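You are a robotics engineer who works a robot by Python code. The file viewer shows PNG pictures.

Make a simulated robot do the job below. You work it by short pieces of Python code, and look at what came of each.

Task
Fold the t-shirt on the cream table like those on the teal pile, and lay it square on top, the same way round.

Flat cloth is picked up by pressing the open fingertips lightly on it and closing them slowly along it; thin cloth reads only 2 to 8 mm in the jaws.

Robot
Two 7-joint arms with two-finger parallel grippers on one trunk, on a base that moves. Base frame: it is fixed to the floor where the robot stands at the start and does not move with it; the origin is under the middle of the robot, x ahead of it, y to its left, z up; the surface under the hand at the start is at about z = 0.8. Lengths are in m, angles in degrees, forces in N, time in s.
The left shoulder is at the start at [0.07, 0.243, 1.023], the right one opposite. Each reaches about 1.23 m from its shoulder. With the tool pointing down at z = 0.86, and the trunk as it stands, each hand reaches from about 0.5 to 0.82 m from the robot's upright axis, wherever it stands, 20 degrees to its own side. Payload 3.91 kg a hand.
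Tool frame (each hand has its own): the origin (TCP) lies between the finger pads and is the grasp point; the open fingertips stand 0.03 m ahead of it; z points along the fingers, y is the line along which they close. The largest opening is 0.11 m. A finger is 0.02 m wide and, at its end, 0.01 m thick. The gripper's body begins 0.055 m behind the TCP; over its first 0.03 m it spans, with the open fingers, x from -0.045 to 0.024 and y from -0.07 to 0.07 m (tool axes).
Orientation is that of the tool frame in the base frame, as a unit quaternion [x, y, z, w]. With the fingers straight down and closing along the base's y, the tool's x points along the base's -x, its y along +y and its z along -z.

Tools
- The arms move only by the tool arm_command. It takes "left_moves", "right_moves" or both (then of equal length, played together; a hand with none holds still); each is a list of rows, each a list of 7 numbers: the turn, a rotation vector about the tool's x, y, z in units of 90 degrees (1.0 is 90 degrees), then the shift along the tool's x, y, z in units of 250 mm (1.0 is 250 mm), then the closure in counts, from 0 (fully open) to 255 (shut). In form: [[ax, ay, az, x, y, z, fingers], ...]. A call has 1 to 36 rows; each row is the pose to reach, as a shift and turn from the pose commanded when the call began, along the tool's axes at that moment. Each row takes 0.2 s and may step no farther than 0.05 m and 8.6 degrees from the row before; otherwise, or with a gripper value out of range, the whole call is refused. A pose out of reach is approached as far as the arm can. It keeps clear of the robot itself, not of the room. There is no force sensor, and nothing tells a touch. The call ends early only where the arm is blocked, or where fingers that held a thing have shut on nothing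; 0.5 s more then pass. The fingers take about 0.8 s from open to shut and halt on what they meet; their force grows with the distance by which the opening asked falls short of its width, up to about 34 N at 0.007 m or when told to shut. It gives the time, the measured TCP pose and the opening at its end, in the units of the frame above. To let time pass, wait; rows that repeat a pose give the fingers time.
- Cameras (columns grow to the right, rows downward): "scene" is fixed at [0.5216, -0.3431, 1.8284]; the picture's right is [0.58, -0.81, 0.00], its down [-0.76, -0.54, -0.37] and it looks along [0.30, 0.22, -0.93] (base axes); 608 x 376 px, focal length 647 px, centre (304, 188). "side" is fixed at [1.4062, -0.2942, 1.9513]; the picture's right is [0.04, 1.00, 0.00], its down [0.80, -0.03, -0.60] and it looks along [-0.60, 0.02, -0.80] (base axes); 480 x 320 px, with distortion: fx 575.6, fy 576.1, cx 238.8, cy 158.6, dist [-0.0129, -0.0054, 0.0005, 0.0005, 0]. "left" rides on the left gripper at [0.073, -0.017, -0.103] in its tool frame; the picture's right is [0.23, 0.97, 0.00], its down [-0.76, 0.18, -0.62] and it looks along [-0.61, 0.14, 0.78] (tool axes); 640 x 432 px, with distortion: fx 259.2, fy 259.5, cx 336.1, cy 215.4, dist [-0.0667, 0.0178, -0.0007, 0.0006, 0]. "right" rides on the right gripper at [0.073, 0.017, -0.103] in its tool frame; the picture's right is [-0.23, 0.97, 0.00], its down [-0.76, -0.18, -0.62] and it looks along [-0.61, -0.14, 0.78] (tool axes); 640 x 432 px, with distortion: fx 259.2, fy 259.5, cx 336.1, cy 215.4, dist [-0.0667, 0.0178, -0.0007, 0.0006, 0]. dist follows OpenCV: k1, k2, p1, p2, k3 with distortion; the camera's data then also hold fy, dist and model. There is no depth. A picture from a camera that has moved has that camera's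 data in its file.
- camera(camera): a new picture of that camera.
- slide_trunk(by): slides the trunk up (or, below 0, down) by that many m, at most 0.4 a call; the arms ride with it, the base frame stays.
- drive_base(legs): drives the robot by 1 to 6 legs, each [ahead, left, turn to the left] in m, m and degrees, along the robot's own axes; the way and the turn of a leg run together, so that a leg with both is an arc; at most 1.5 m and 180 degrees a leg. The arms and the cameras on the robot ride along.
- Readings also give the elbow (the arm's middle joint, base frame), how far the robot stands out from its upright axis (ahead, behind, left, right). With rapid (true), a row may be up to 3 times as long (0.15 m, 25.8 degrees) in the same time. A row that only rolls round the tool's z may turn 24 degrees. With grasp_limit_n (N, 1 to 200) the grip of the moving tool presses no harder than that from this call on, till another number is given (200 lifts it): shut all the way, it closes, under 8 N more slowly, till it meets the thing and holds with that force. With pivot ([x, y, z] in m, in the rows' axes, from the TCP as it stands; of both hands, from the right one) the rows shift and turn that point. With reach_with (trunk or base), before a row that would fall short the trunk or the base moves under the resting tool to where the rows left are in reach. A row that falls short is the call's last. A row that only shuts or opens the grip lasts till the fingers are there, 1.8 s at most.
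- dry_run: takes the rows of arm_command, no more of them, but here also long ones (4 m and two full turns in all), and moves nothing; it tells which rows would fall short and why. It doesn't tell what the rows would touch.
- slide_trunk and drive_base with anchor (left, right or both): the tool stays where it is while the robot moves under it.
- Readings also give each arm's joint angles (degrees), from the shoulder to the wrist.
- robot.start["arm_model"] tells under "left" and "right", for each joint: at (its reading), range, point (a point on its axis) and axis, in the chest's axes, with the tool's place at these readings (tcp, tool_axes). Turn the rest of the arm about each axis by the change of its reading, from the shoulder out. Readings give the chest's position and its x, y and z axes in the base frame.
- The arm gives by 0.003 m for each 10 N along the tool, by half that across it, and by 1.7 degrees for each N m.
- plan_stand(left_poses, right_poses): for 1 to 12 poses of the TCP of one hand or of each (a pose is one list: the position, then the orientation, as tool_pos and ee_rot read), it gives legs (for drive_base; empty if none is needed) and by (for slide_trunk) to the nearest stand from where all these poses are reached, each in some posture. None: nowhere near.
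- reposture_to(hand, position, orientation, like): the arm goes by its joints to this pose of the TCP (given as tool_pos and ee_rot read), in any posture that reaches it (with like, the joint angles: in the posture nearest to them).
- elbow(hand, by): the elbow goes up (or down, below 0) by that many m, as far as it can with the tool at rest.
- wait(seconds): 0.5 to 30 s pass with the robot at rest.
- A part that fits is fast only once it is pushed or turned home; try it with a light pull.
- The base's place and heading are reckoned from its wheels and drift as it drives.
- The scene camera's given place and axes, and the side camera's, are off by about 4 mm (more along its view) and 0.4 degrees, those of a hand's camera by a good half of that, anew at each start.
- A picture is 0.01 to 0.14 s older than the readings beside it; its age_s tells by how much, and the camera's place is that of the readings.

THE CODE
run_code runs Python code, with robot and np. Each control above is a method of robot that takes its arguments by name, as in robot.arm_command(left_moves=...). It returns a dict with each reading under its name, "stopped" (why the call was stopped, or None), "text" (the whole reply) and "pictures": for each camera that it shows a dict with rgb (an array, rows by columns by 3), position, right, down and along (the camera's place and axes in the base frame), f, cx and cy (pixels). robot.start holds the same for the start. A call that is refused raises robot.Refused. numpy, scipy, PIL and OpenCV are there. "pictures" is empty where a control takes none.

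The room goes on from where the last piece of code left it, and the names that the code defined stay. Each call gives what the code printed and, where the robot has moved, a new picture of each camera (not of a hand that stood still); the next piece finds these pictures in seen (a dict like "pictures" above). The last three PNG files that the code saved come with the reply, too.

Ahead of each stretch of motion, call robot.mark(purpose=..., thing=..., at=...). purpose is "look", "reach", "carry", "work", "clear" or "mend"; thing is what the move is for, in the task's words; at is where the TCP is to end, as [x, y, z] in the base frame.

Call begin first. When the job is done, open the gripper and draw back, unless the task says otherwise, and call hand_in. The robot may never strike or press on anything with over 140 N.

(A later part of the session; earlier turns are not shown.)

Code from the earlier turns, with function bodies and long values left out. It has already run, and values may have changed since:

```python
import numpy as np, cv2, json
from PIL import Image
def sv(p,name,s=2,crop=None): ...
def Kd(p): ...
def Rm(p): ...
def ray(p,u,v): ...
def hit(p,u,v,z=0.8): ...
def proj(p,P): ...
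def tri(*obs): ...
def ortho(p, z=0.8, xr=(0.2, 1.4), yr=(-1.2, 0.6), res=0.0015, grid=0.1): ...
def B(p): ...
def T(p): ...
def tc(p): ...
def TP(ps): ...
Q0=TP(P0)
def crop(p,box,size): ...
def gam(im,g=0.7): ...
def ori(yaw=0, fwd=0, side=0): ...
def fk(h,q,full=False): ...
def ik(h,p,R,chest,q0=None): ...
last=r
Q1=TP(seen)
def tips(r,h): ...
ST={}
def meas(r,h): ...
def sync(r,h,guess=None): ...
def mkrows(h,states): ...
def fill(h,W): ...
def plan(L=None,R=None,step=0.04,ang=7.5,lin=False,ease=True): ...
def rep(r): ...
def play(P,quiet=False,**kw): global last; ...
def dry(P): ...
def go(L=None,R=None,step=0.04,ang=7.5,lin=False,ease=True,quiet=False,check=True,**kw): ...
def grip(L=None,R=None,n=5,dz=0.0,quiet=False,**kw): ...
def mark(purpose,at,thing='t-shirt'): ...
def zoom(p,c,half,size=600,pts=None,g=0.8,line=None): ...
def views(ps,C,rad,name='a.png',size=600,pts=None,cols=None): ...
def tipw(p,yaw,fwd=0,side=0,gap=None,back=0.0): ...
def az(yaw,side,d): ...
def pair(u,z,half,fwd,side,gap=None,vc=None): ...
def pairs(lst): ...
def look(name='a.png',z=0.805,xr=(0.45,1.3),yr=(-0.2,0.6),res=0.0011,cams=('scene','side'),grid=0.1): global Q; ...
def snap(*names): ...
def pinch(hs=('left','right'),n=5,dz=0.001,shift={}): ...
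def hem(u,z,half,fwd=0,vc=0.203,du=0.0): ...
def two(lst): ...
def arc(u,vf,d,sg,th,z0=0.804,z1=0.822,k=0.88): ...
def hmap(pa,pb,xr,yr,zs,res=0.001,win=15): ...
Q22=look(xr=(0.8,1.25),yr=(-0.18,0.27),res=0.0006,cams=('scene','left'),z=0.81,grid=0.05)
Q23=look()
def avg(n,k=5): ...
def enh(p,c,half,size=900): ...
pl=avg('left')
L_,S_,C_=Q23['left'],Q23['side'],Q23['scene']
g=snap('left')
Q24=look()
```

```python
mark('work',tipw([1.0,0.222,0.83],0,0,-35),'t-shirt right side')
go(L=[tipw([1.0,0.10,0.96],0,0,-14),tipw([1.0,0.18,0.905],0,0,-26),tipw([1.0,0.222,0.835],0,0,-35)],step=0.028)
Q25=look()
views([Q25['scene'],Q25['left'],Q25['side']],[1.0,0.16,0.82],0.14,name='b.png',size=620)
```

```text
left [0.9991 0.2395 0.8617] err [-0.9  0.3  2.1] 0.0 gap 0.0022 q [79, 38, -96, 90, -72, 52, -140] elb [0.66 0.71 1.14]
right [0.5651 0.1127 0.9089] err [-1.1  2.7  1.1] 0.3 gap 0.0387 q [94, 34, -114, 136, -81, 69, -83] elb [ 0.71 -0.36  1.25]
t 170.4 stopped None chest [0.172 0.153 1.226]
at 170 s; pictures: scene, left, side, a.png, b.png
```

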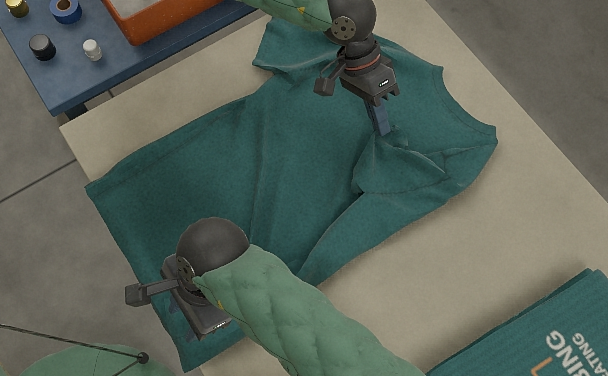

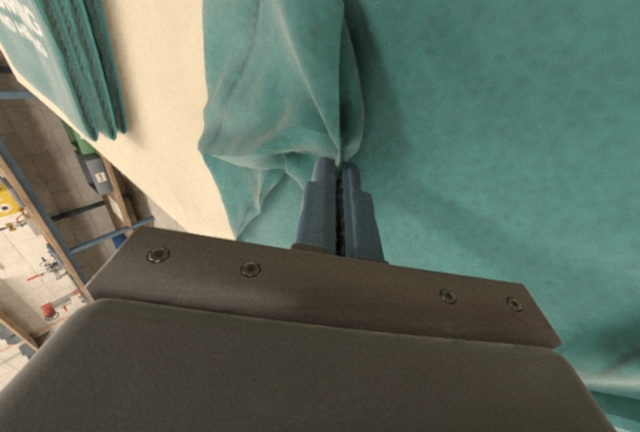

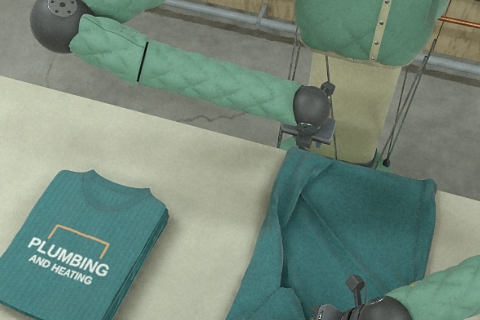

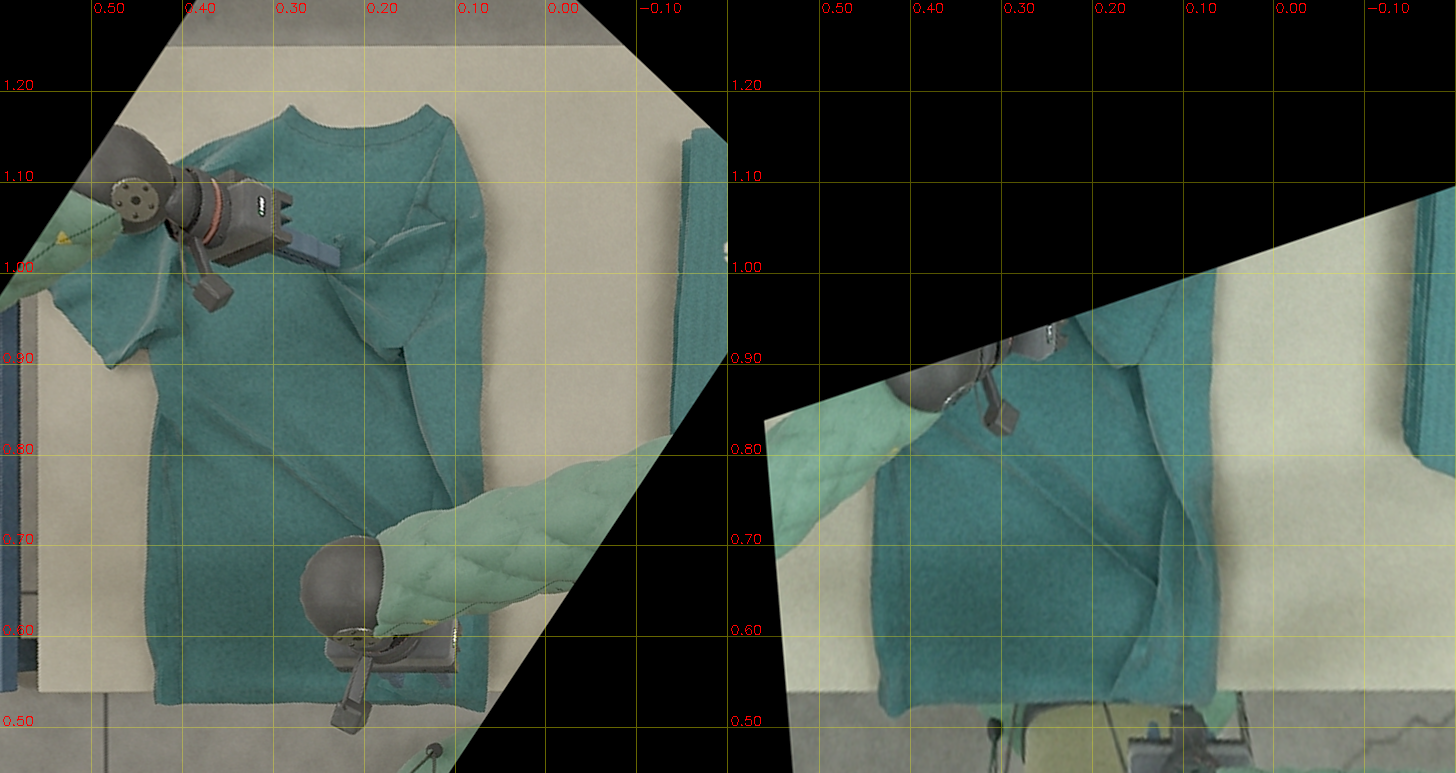

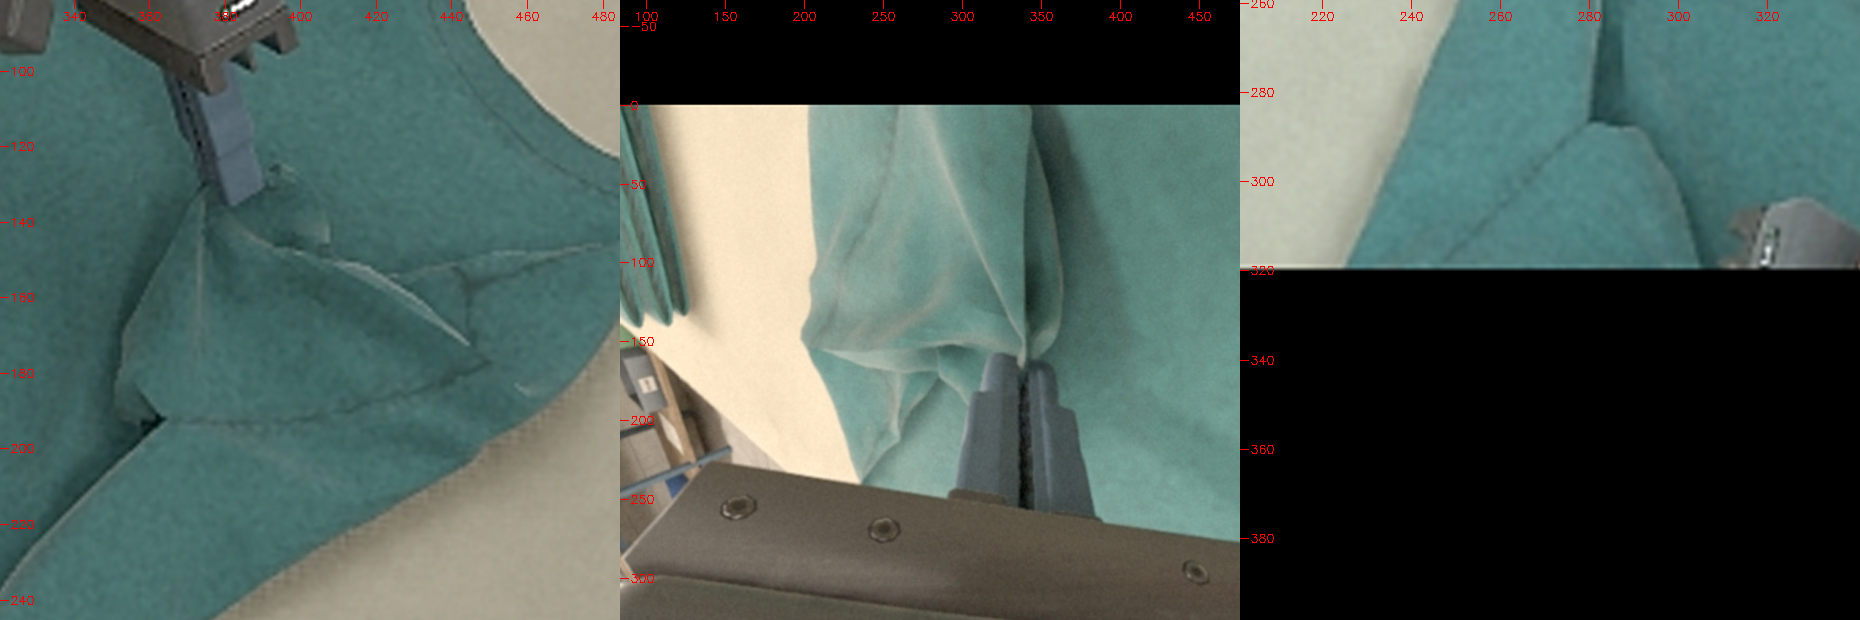

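```python
go(L=[tipw([1.0,0.234,0.818],0,0,-35)],step=0.015,quiet=True)
mark('clear',ST['left'],'t-shirt right sleeve')
go(L=[tipw([1.0,0.246,0.822],0,0,-35,0.028)],step=0.01,quiet=True)
mark('reach',tipw([1.09,0.14,0.81],0),'t-shirt right shoulder')
go(L=[tipw([1.01,0.265,0.86],0,0,-28,0.03),tipw([1.075,0.17,0.885],15,0,-5,0.03)],step=0.03)
Q26=look()
views([Q26['scene'],Q26['left'],Q26['side']],[1.05,0.16,0.82],0.14,name='b.png',size=620)
Image.fromarray(ortho(Q26['left'],z=0.812,xr=(0.95,1.22),yr=(0.02,0.32),res=0.0004,grid=0.05)).save('c.png')
```

```text
left [1.0745 0.1718 0.9182] err [-0.5 -0.8  3.3] 0.2 gap 0.0282 q [92, 20, -106, 75, -81, 71, -112] elb [0.74 0.55 1.24]
right [0.5651 0.1114 0.9089] err [-1.1  1.4  1.1] 0.2 gap 0.0387 q [94, 34, -114, 136, -81, 69, -83] elb [ 0.71 -0.36  1.25]
t 174.7 stopped None chest [0.173 0.151 1.226]
at 175 s; pictures: scene, left, side, a.png, b.png, c.png
```

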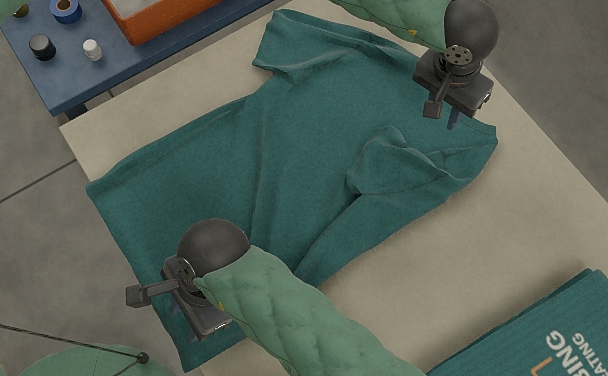

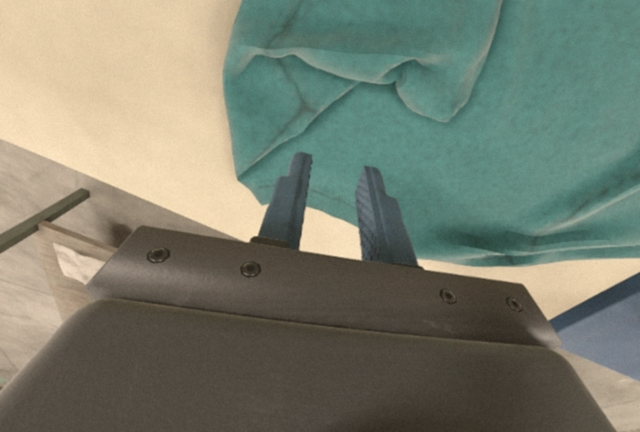

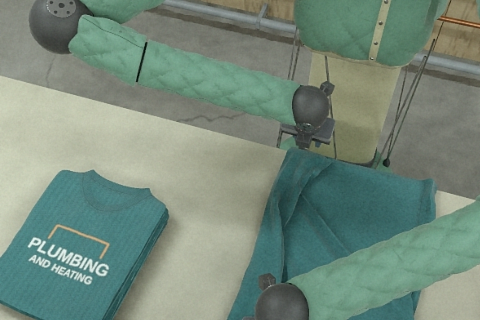

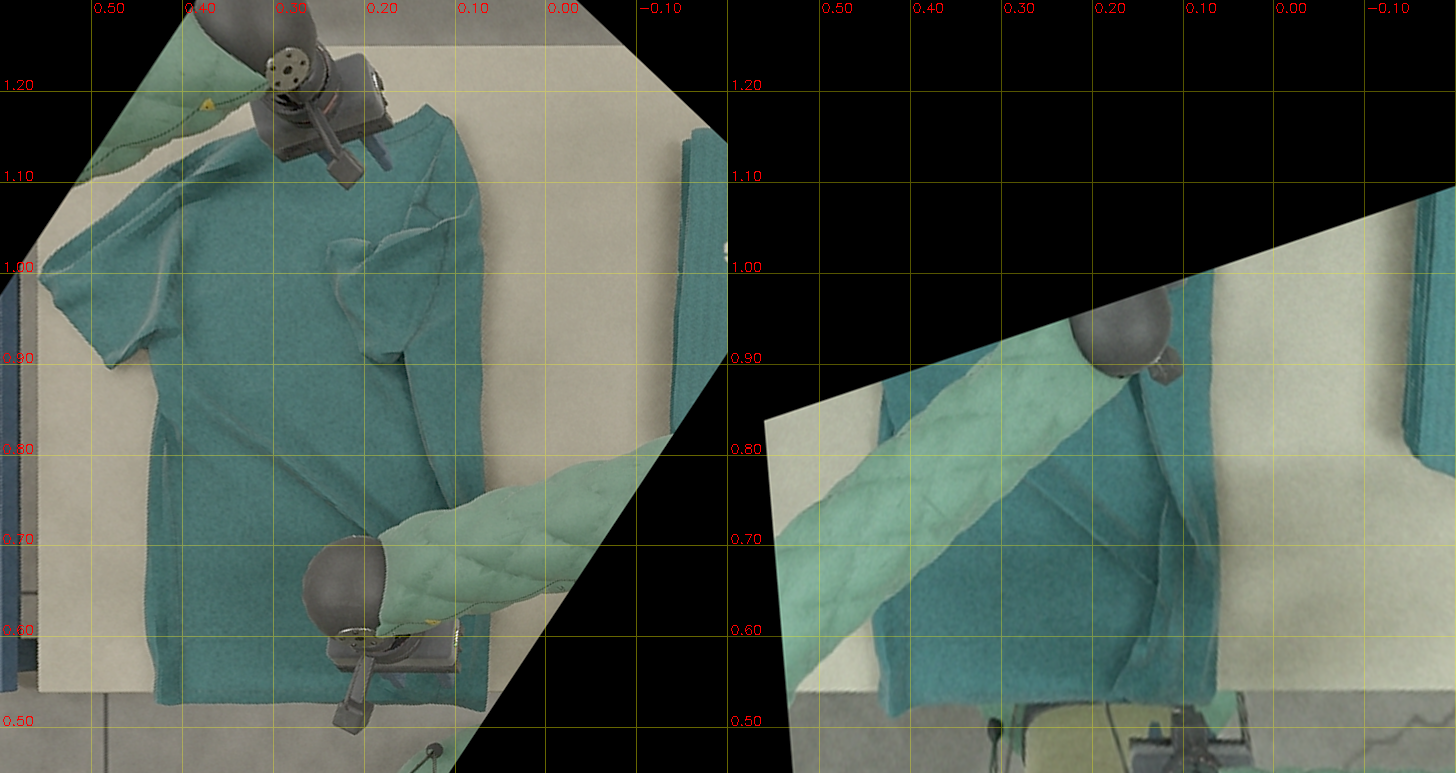

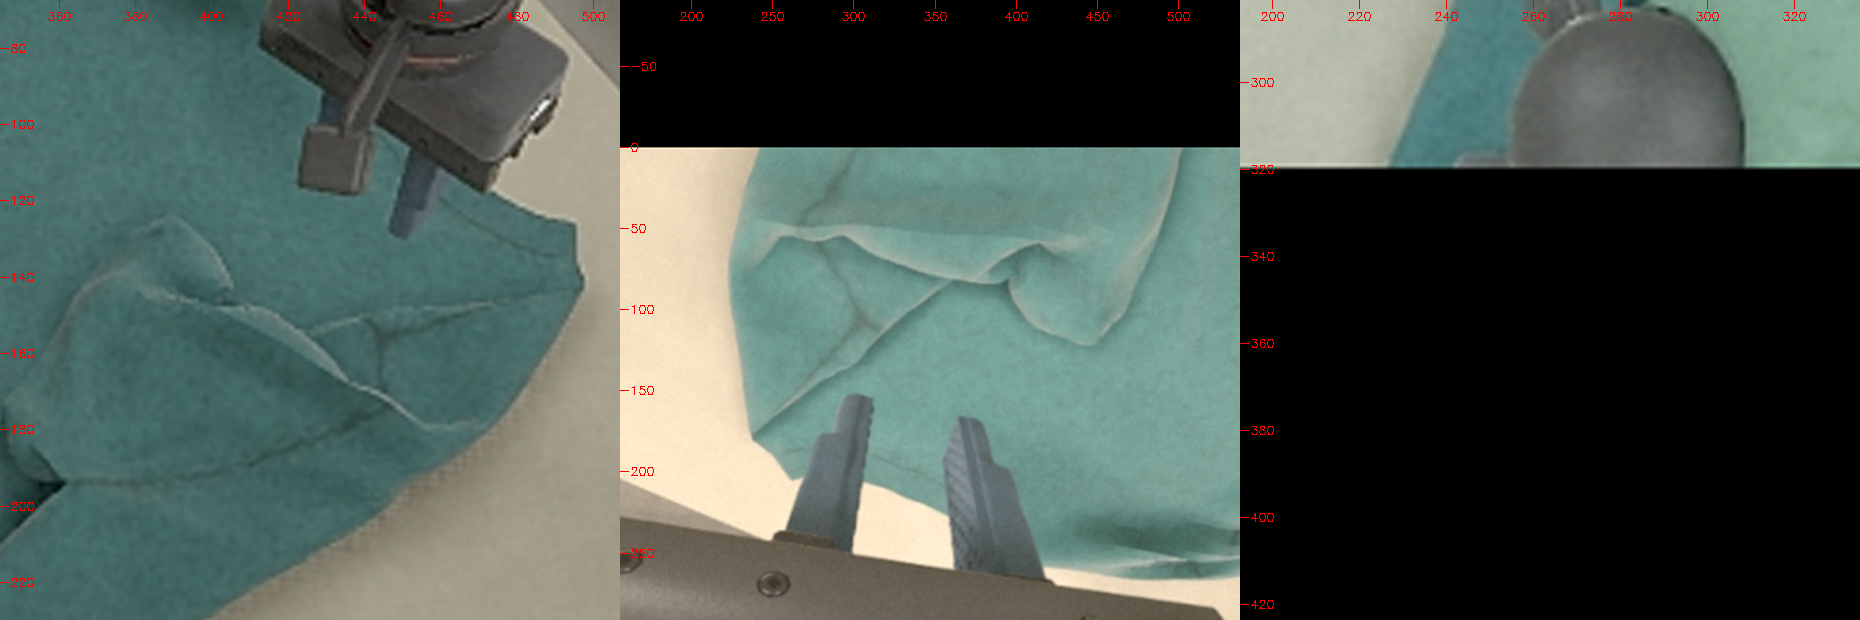

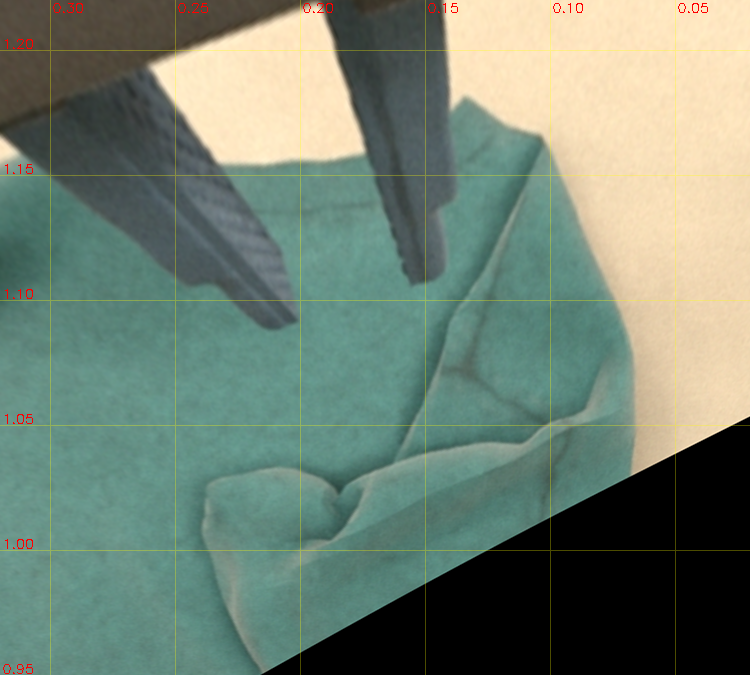

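```python
go(L=[tipw([1.076,0.138,0.84],-3,0,0,0.036),tipw([1.076,0.135,0.8035],-5,0,0,0.036)],step=0.022)
pinch(('left',),dz=0)
g=snap('left');Image.fromarray(zoom(g['left'],(335,150),110,700)).save('c.png')
if 0.0012<last['left_finger_gap']<0.0062:
    mark('work',tipw([1.12,0.122,0.82],-30),'t-shirt right shoulder')
    go(L=[tipw([1.09,0.118,0.838],-14),tipw([1.118,0.115,0.835],-25),tipw([1.123,0.12,0.818],-30)],step=0.018)
Q27=look()
views([Q27['scene'],Q27['left']],[1.07,0.16,0.82],0.14,name='b.png',size=700)
```

```text
left [1.0756 0.1337 0.8362] err [-0.4 -1.3  2.7] 0.2 gap 0.0341 q [88, 13, -108, 69, -86, 71, -131] elb [0.76 0.5  1.19]
right [0.565  0.1113 0.9089] err [-1.2  1.3  1.1] 0.2 gap 0.0387 q [94, 34, -114, 136, -81, 69, -83] elb [ 0.71 -0.36  1.25]
t 176.6 stopped None chest [0.173 0.151 1.226]
left [1.0754 0.1345 0.8361] err [-0.6 -0.5  2.6] 0.2 gap 0.0031 q [88, 13, -108, 69, -86, 71, -130] elb [0.76 0.5  1.19]
right [0.5651 0.1112 0.9089] err [-1.2  1.2  1.1] 0.2 gap 0.0387 q [94, 34, -114, 136, -81, 69, -83] elb [ 0.71 -0.36  1.25]
t 178.8 stopped None chest [0.173 0.151 1.226]
left [1.1224 0.1199 0.8504] err [-0.6 -0.1  2.4] 0.1 gap 0.0029 q [87, 9, -107, 58, -83, 73, -162] elb [0.76 0.45 1.19]
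right [0.5651 0.1112 0.9089] err [-1.2  1.2  1.1] 0.2 gap 0.0387 q [94, 34, -114, 136, -81, 69, -83] elb [ 0.71 -0.36  1.25]
t 180.7 stopped None chest [0.173 0.151 1.226]
at 181 s; pictures: scene, left, side, c.png, a.png, b.png
```

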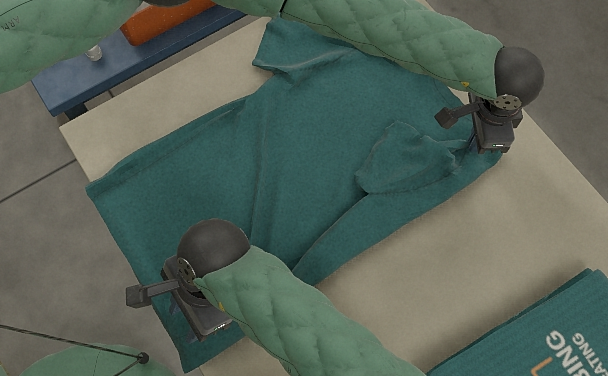

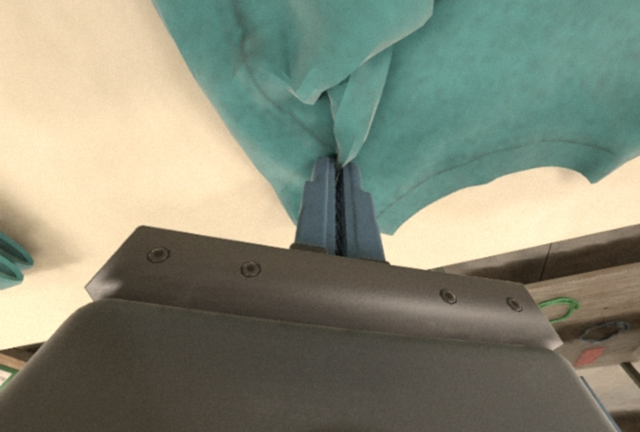

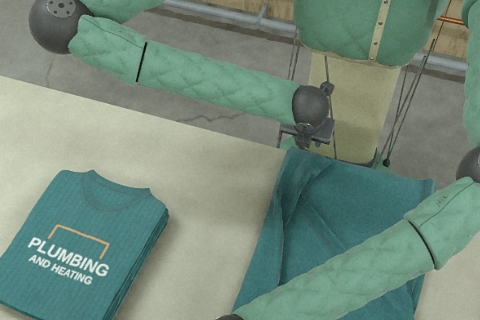

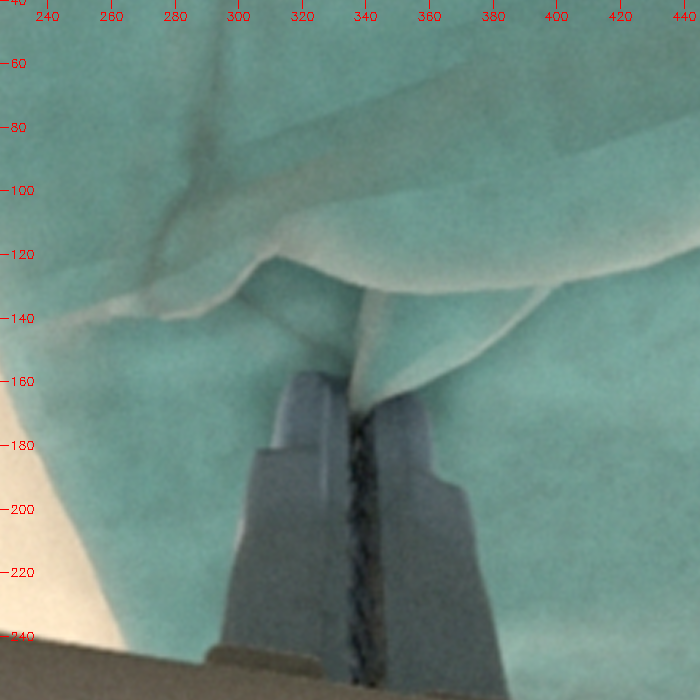

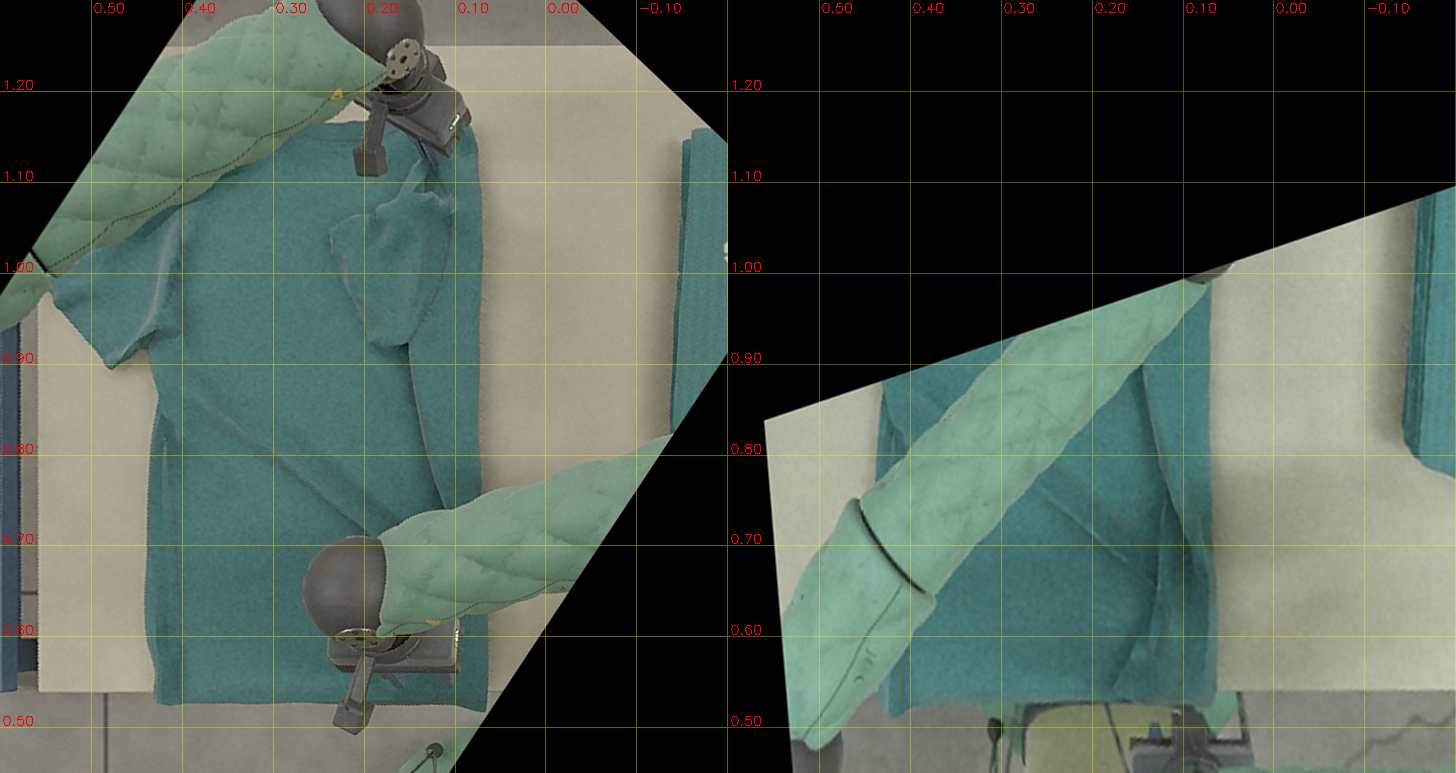

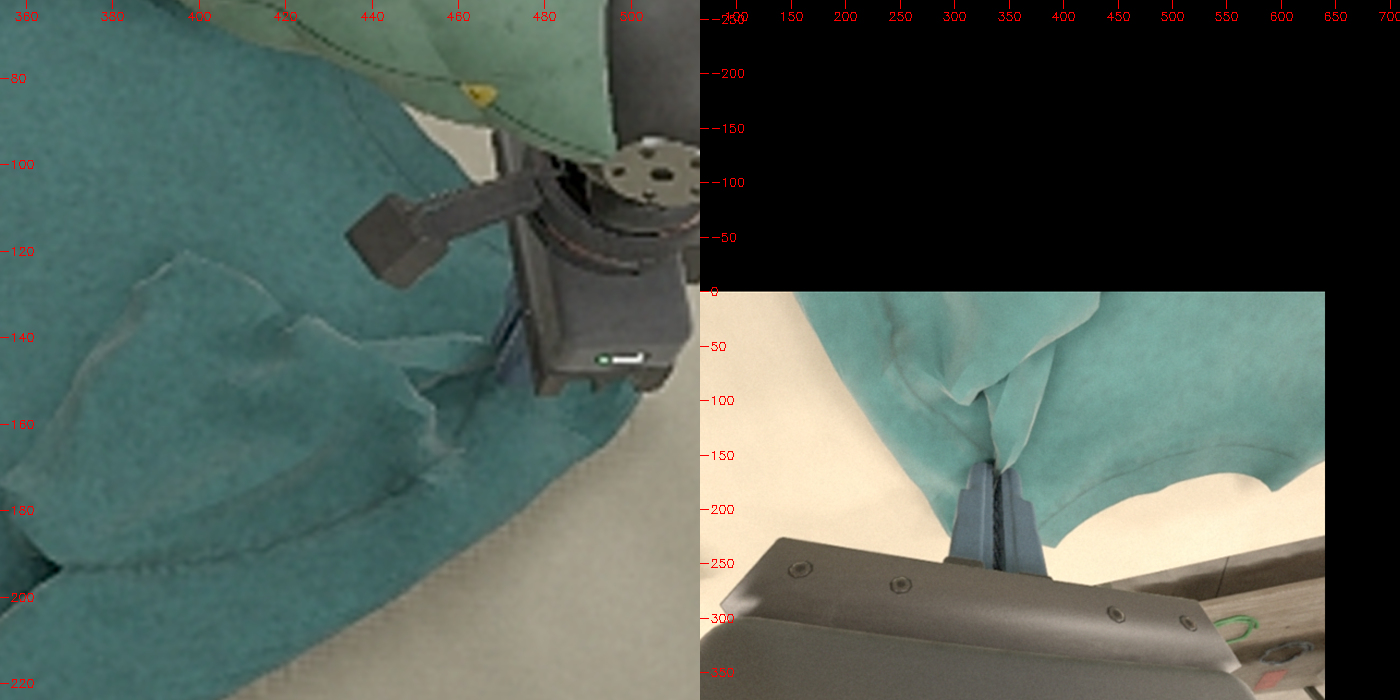

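```python
print('blue corner',tri((Q0['scene'],51,111),(Q0['left'],563,46)),'box corner',tri((Q1['scene'],123,21),(Q0['left'],497,176)))
mark('clear',ST['left'],'t-shirt right shoulder')
go(L=[tipw([1.128,0.13,0.812],-30,0,0,0.03)],step=0.01,quiet=True)
mark('reach',tipw([1.0,0.53,0.803],127),'t-shirt left sleeve and hem corner')
go(L=[tipw([1.128,0.15,0.865],-22,0,0,0.032),tipw([1.07,0.34,0.90],55,0,6,0.036),tipw([1.005,0.50,0.875],127,-9,12,0.036)],
   R=[tipw([0.555,0.14,0.88],0,-22,0),tipw([0.555,0.28,0.885],0,-22,0),tipw([0.558,0.405,0.87],0,-18,0,0.036)],step=0.035,ang=8.3)
Q28=look()
Image.fromarray(np.hstack([ortho(Q28['left'],z=0.807,xr=(0.87,1.15),yr=(0.37,0.65),res=0.0004,grid=0.05),ortho(Q28['right'],z=0.807,xr=(0.46,0.74),yr=(0.25,0.53),res=0.0004,grid=0.05)[:700]])[:, :] if True else 0).save('b.png')
```

```text
blue corner (array([0.5429, 0.5837, 0.8147]), [0.0043, 0.0043]) box corner (array([0.7219, 0.5669, 0.9553]), [0.0007, 0.0007])
left [1.0092 0.4943 0.9064] err [-0.5  0.5  2.4] 0.1 gap 0.0337 q [100, 40, -120, 86, -83, 82, -11] elb [0.65 0.72 1.29]
right [0.5659 0.4065 0.8987] err [-1.4  1.5  0.2] 0.2 gap 0.0356 q [91, 1, -107, 113, -78, 68, -72] elb [ 0.77 -0.05  1.23]
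t 187.1 stopped None chest [0.173 0.157 1.226]
at 187 s; pictures: scene, right, left, side, a.png, b.png
```

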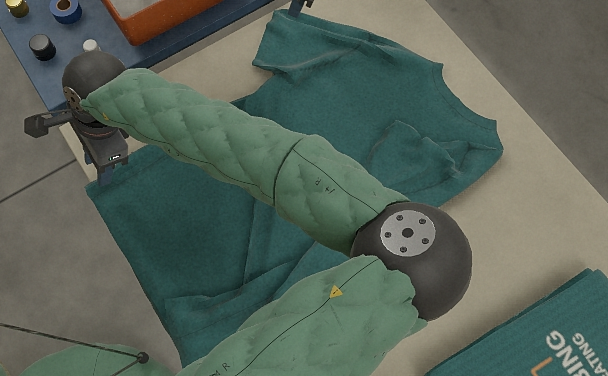

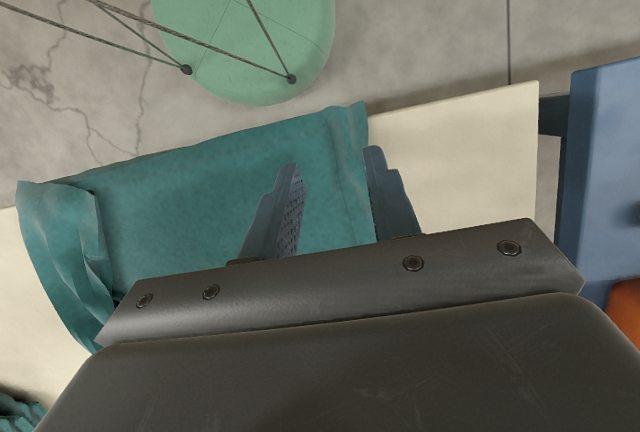

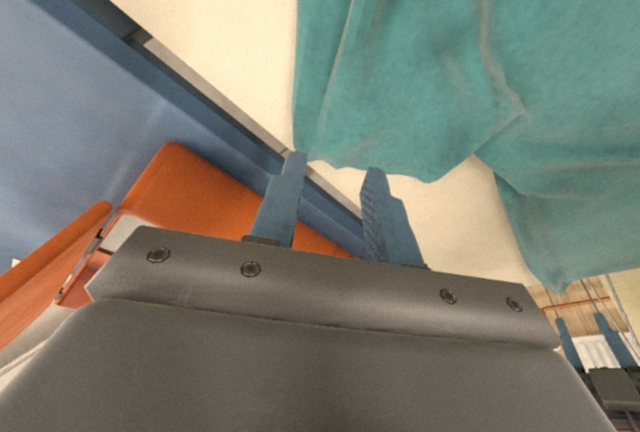

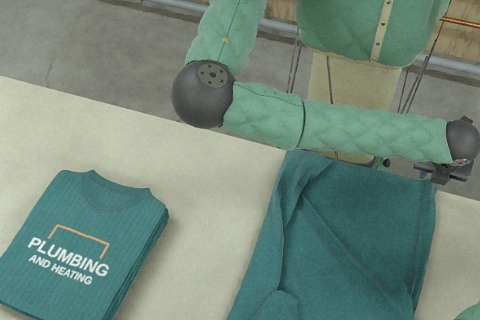

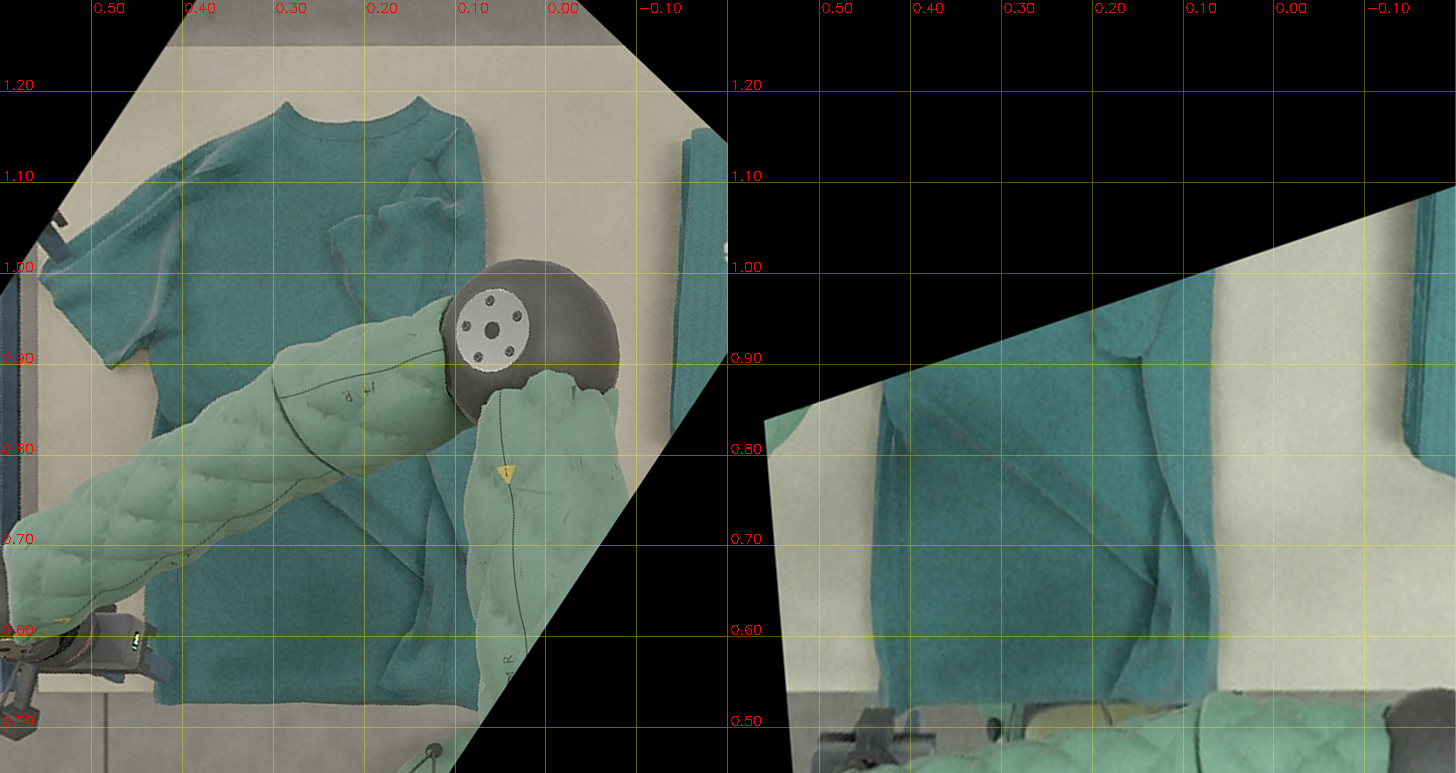

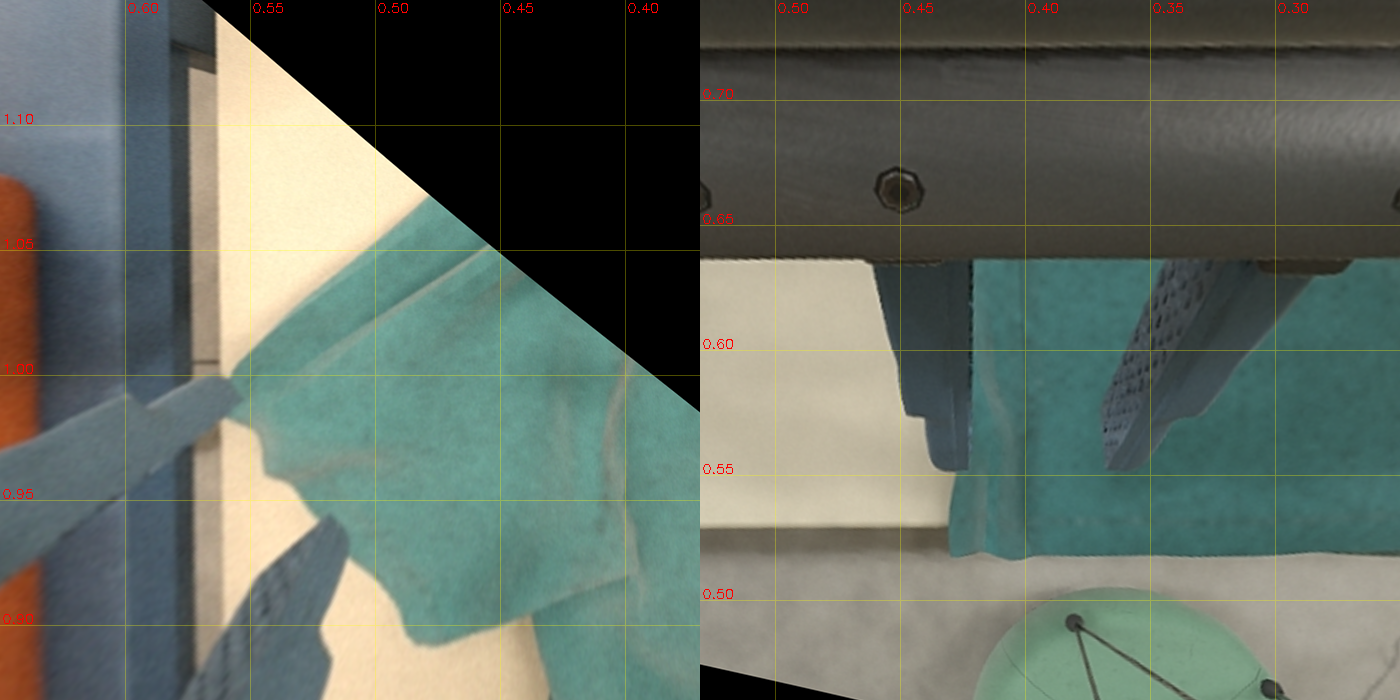

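```python
go(L=[tipw([1.0,0.524,0.835],127,-6,8,0.036),tipw([0.999,0.531,0.7995],127,-4.8,6.4,0.036)],
   R=[tipw([0.556,0.41,0.835],0,-11,0,0.032),tipw([0.554,0.410,0.8022],0,-8,0,0.032)],step=0.02)
pinch(shift={'right':[0,-0.014]},dz=0.0005)
g=snap('left','right')
Image.fromarray(np.hstack([zoom(g['left'],(335,150),90,700),zoom(g['right'],(335,150),90,700)])).save('a.png')
```

```text
left [1.0016 0.5279 0.8333] err [0.1 0.3 4.1] 0.4 gap 0.0337 q [95, 44, -120, 85, -86, 71, -14] elb [0.63 0.75 1.25]
right [0.5569 0.4112 0.8338] err [-1.2  1.2  1.9] 0.3 gap 0.0317 q [91, -4, -114, 113, -92, 64, -63] elb [ 0.77 -0.01  1.22]
t 189.0 stopped None chest [0.171 0.157 1.227]
left [1.0011 0.5279 0.8335] err [-0.4  0.3  3.8] 0.2 gap 0.004 q [95, 44, -120, 86, -86, 71, -12] elb [0.63 0.75 1.25]
right [0.5563 0.3975 0.8339] err [-1.9  1.5  1.5] 0.4 gap 0.004 q [91, -2, -114, 115, -93, 64, -62] elb [ 0.77 -0.02  1.22]
t 190.7 stopped None chest [0.171 0.157 1.227]
at 191 s; pictures: scene, right, left, side, a.png
```

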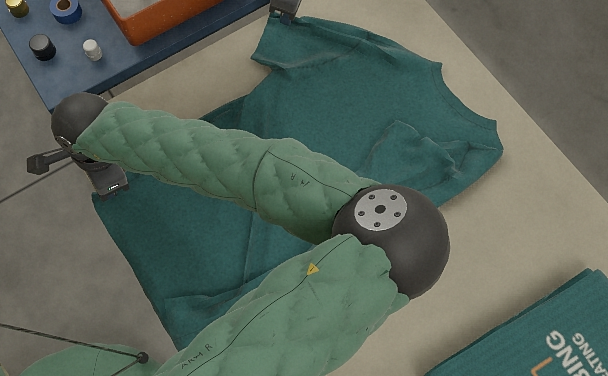

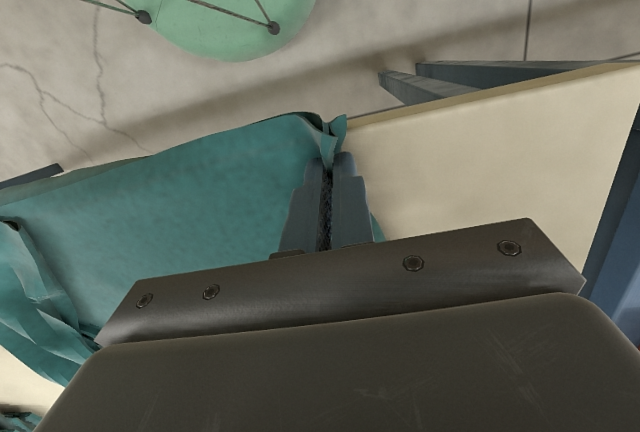

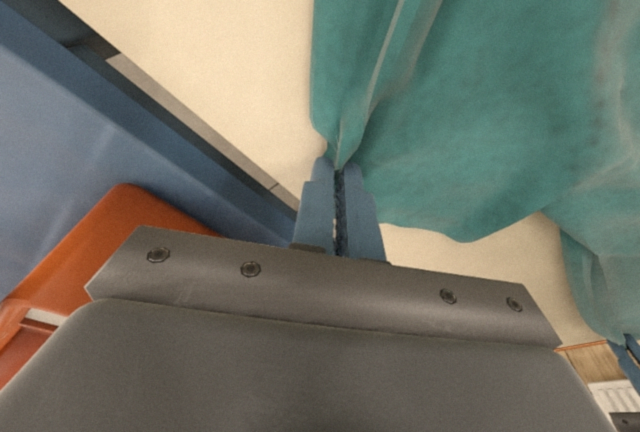

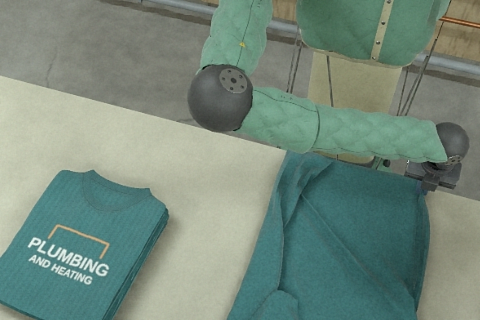

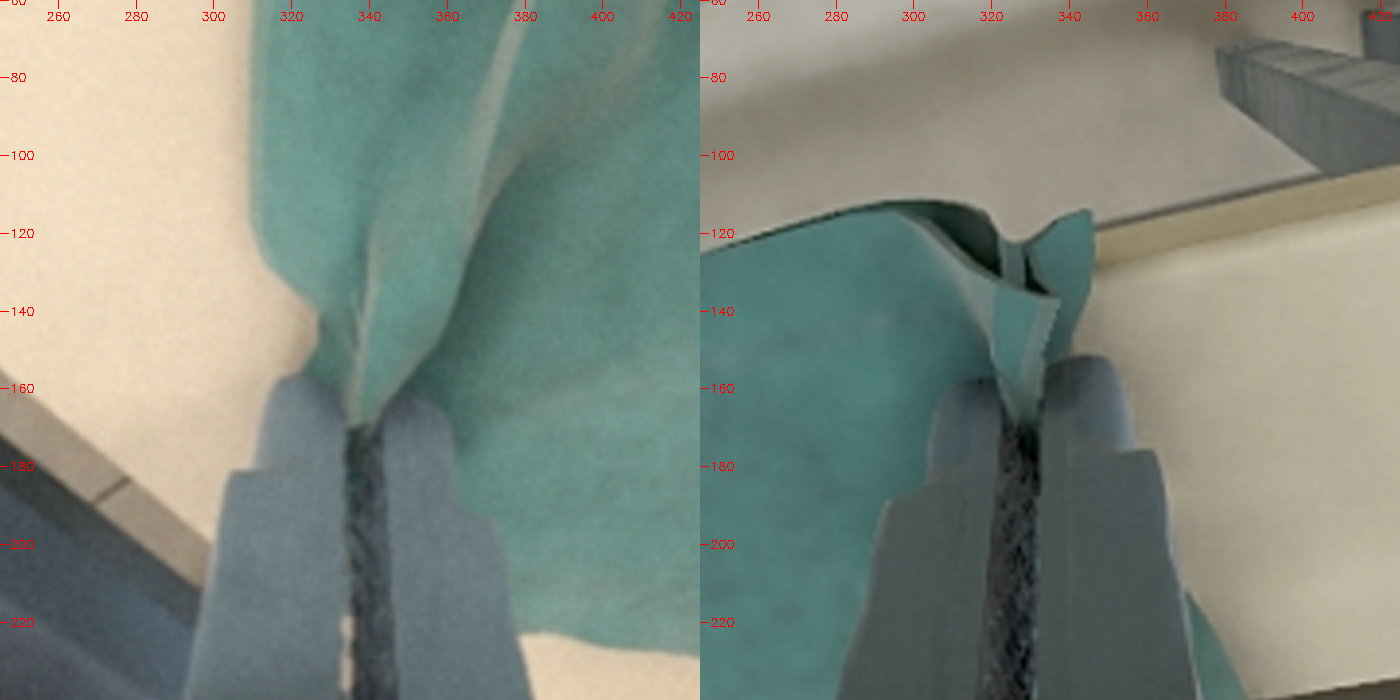

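```python
ths=[25,55,90,125,155,172]
WL=[tipw(arc(1.0+0.025*min(t/90,1),0.352,0.18,-1,t,0.804,0.822,0.9),128+100*t/172,-5+20*t/172,6+16*t/172) for t in ths]
WR=[tipw(arc(0.554,0.345,0.053,-1,t,0.806,0.818,0.9),0,-8-12*t/172,30*t/172) for t in ths]
mark('work',WL[-1],'t-shirt left side')
go(L=WL,R=WR,step=0.028)
Q29=look()
views([Q29['scene'],Q29['left']],[1.04,0.25,0.82],0.16,name='b.png',size=700)
```

```text
left [1.0169 0.1628 0.8736] err [-0.5  0.2  3. ] 0.1 gap 0.0037 q [98, 12, -121, 86, -102, 78, 124] elb [0.76 0.49 1.28]
right [0.5635 0.2783 0.8485] err [-0.3  0.5  0.1] 0.1 gap 0.0026 q [82, 26, -111, 129, -99, 42, -79] elb [ 0.73 -0.28  1.14]
t 195.8 stopped None chest [0.173 0.152 1.228]
at 196 s; pictures: scene, right, left, side, a.png, b.png
```

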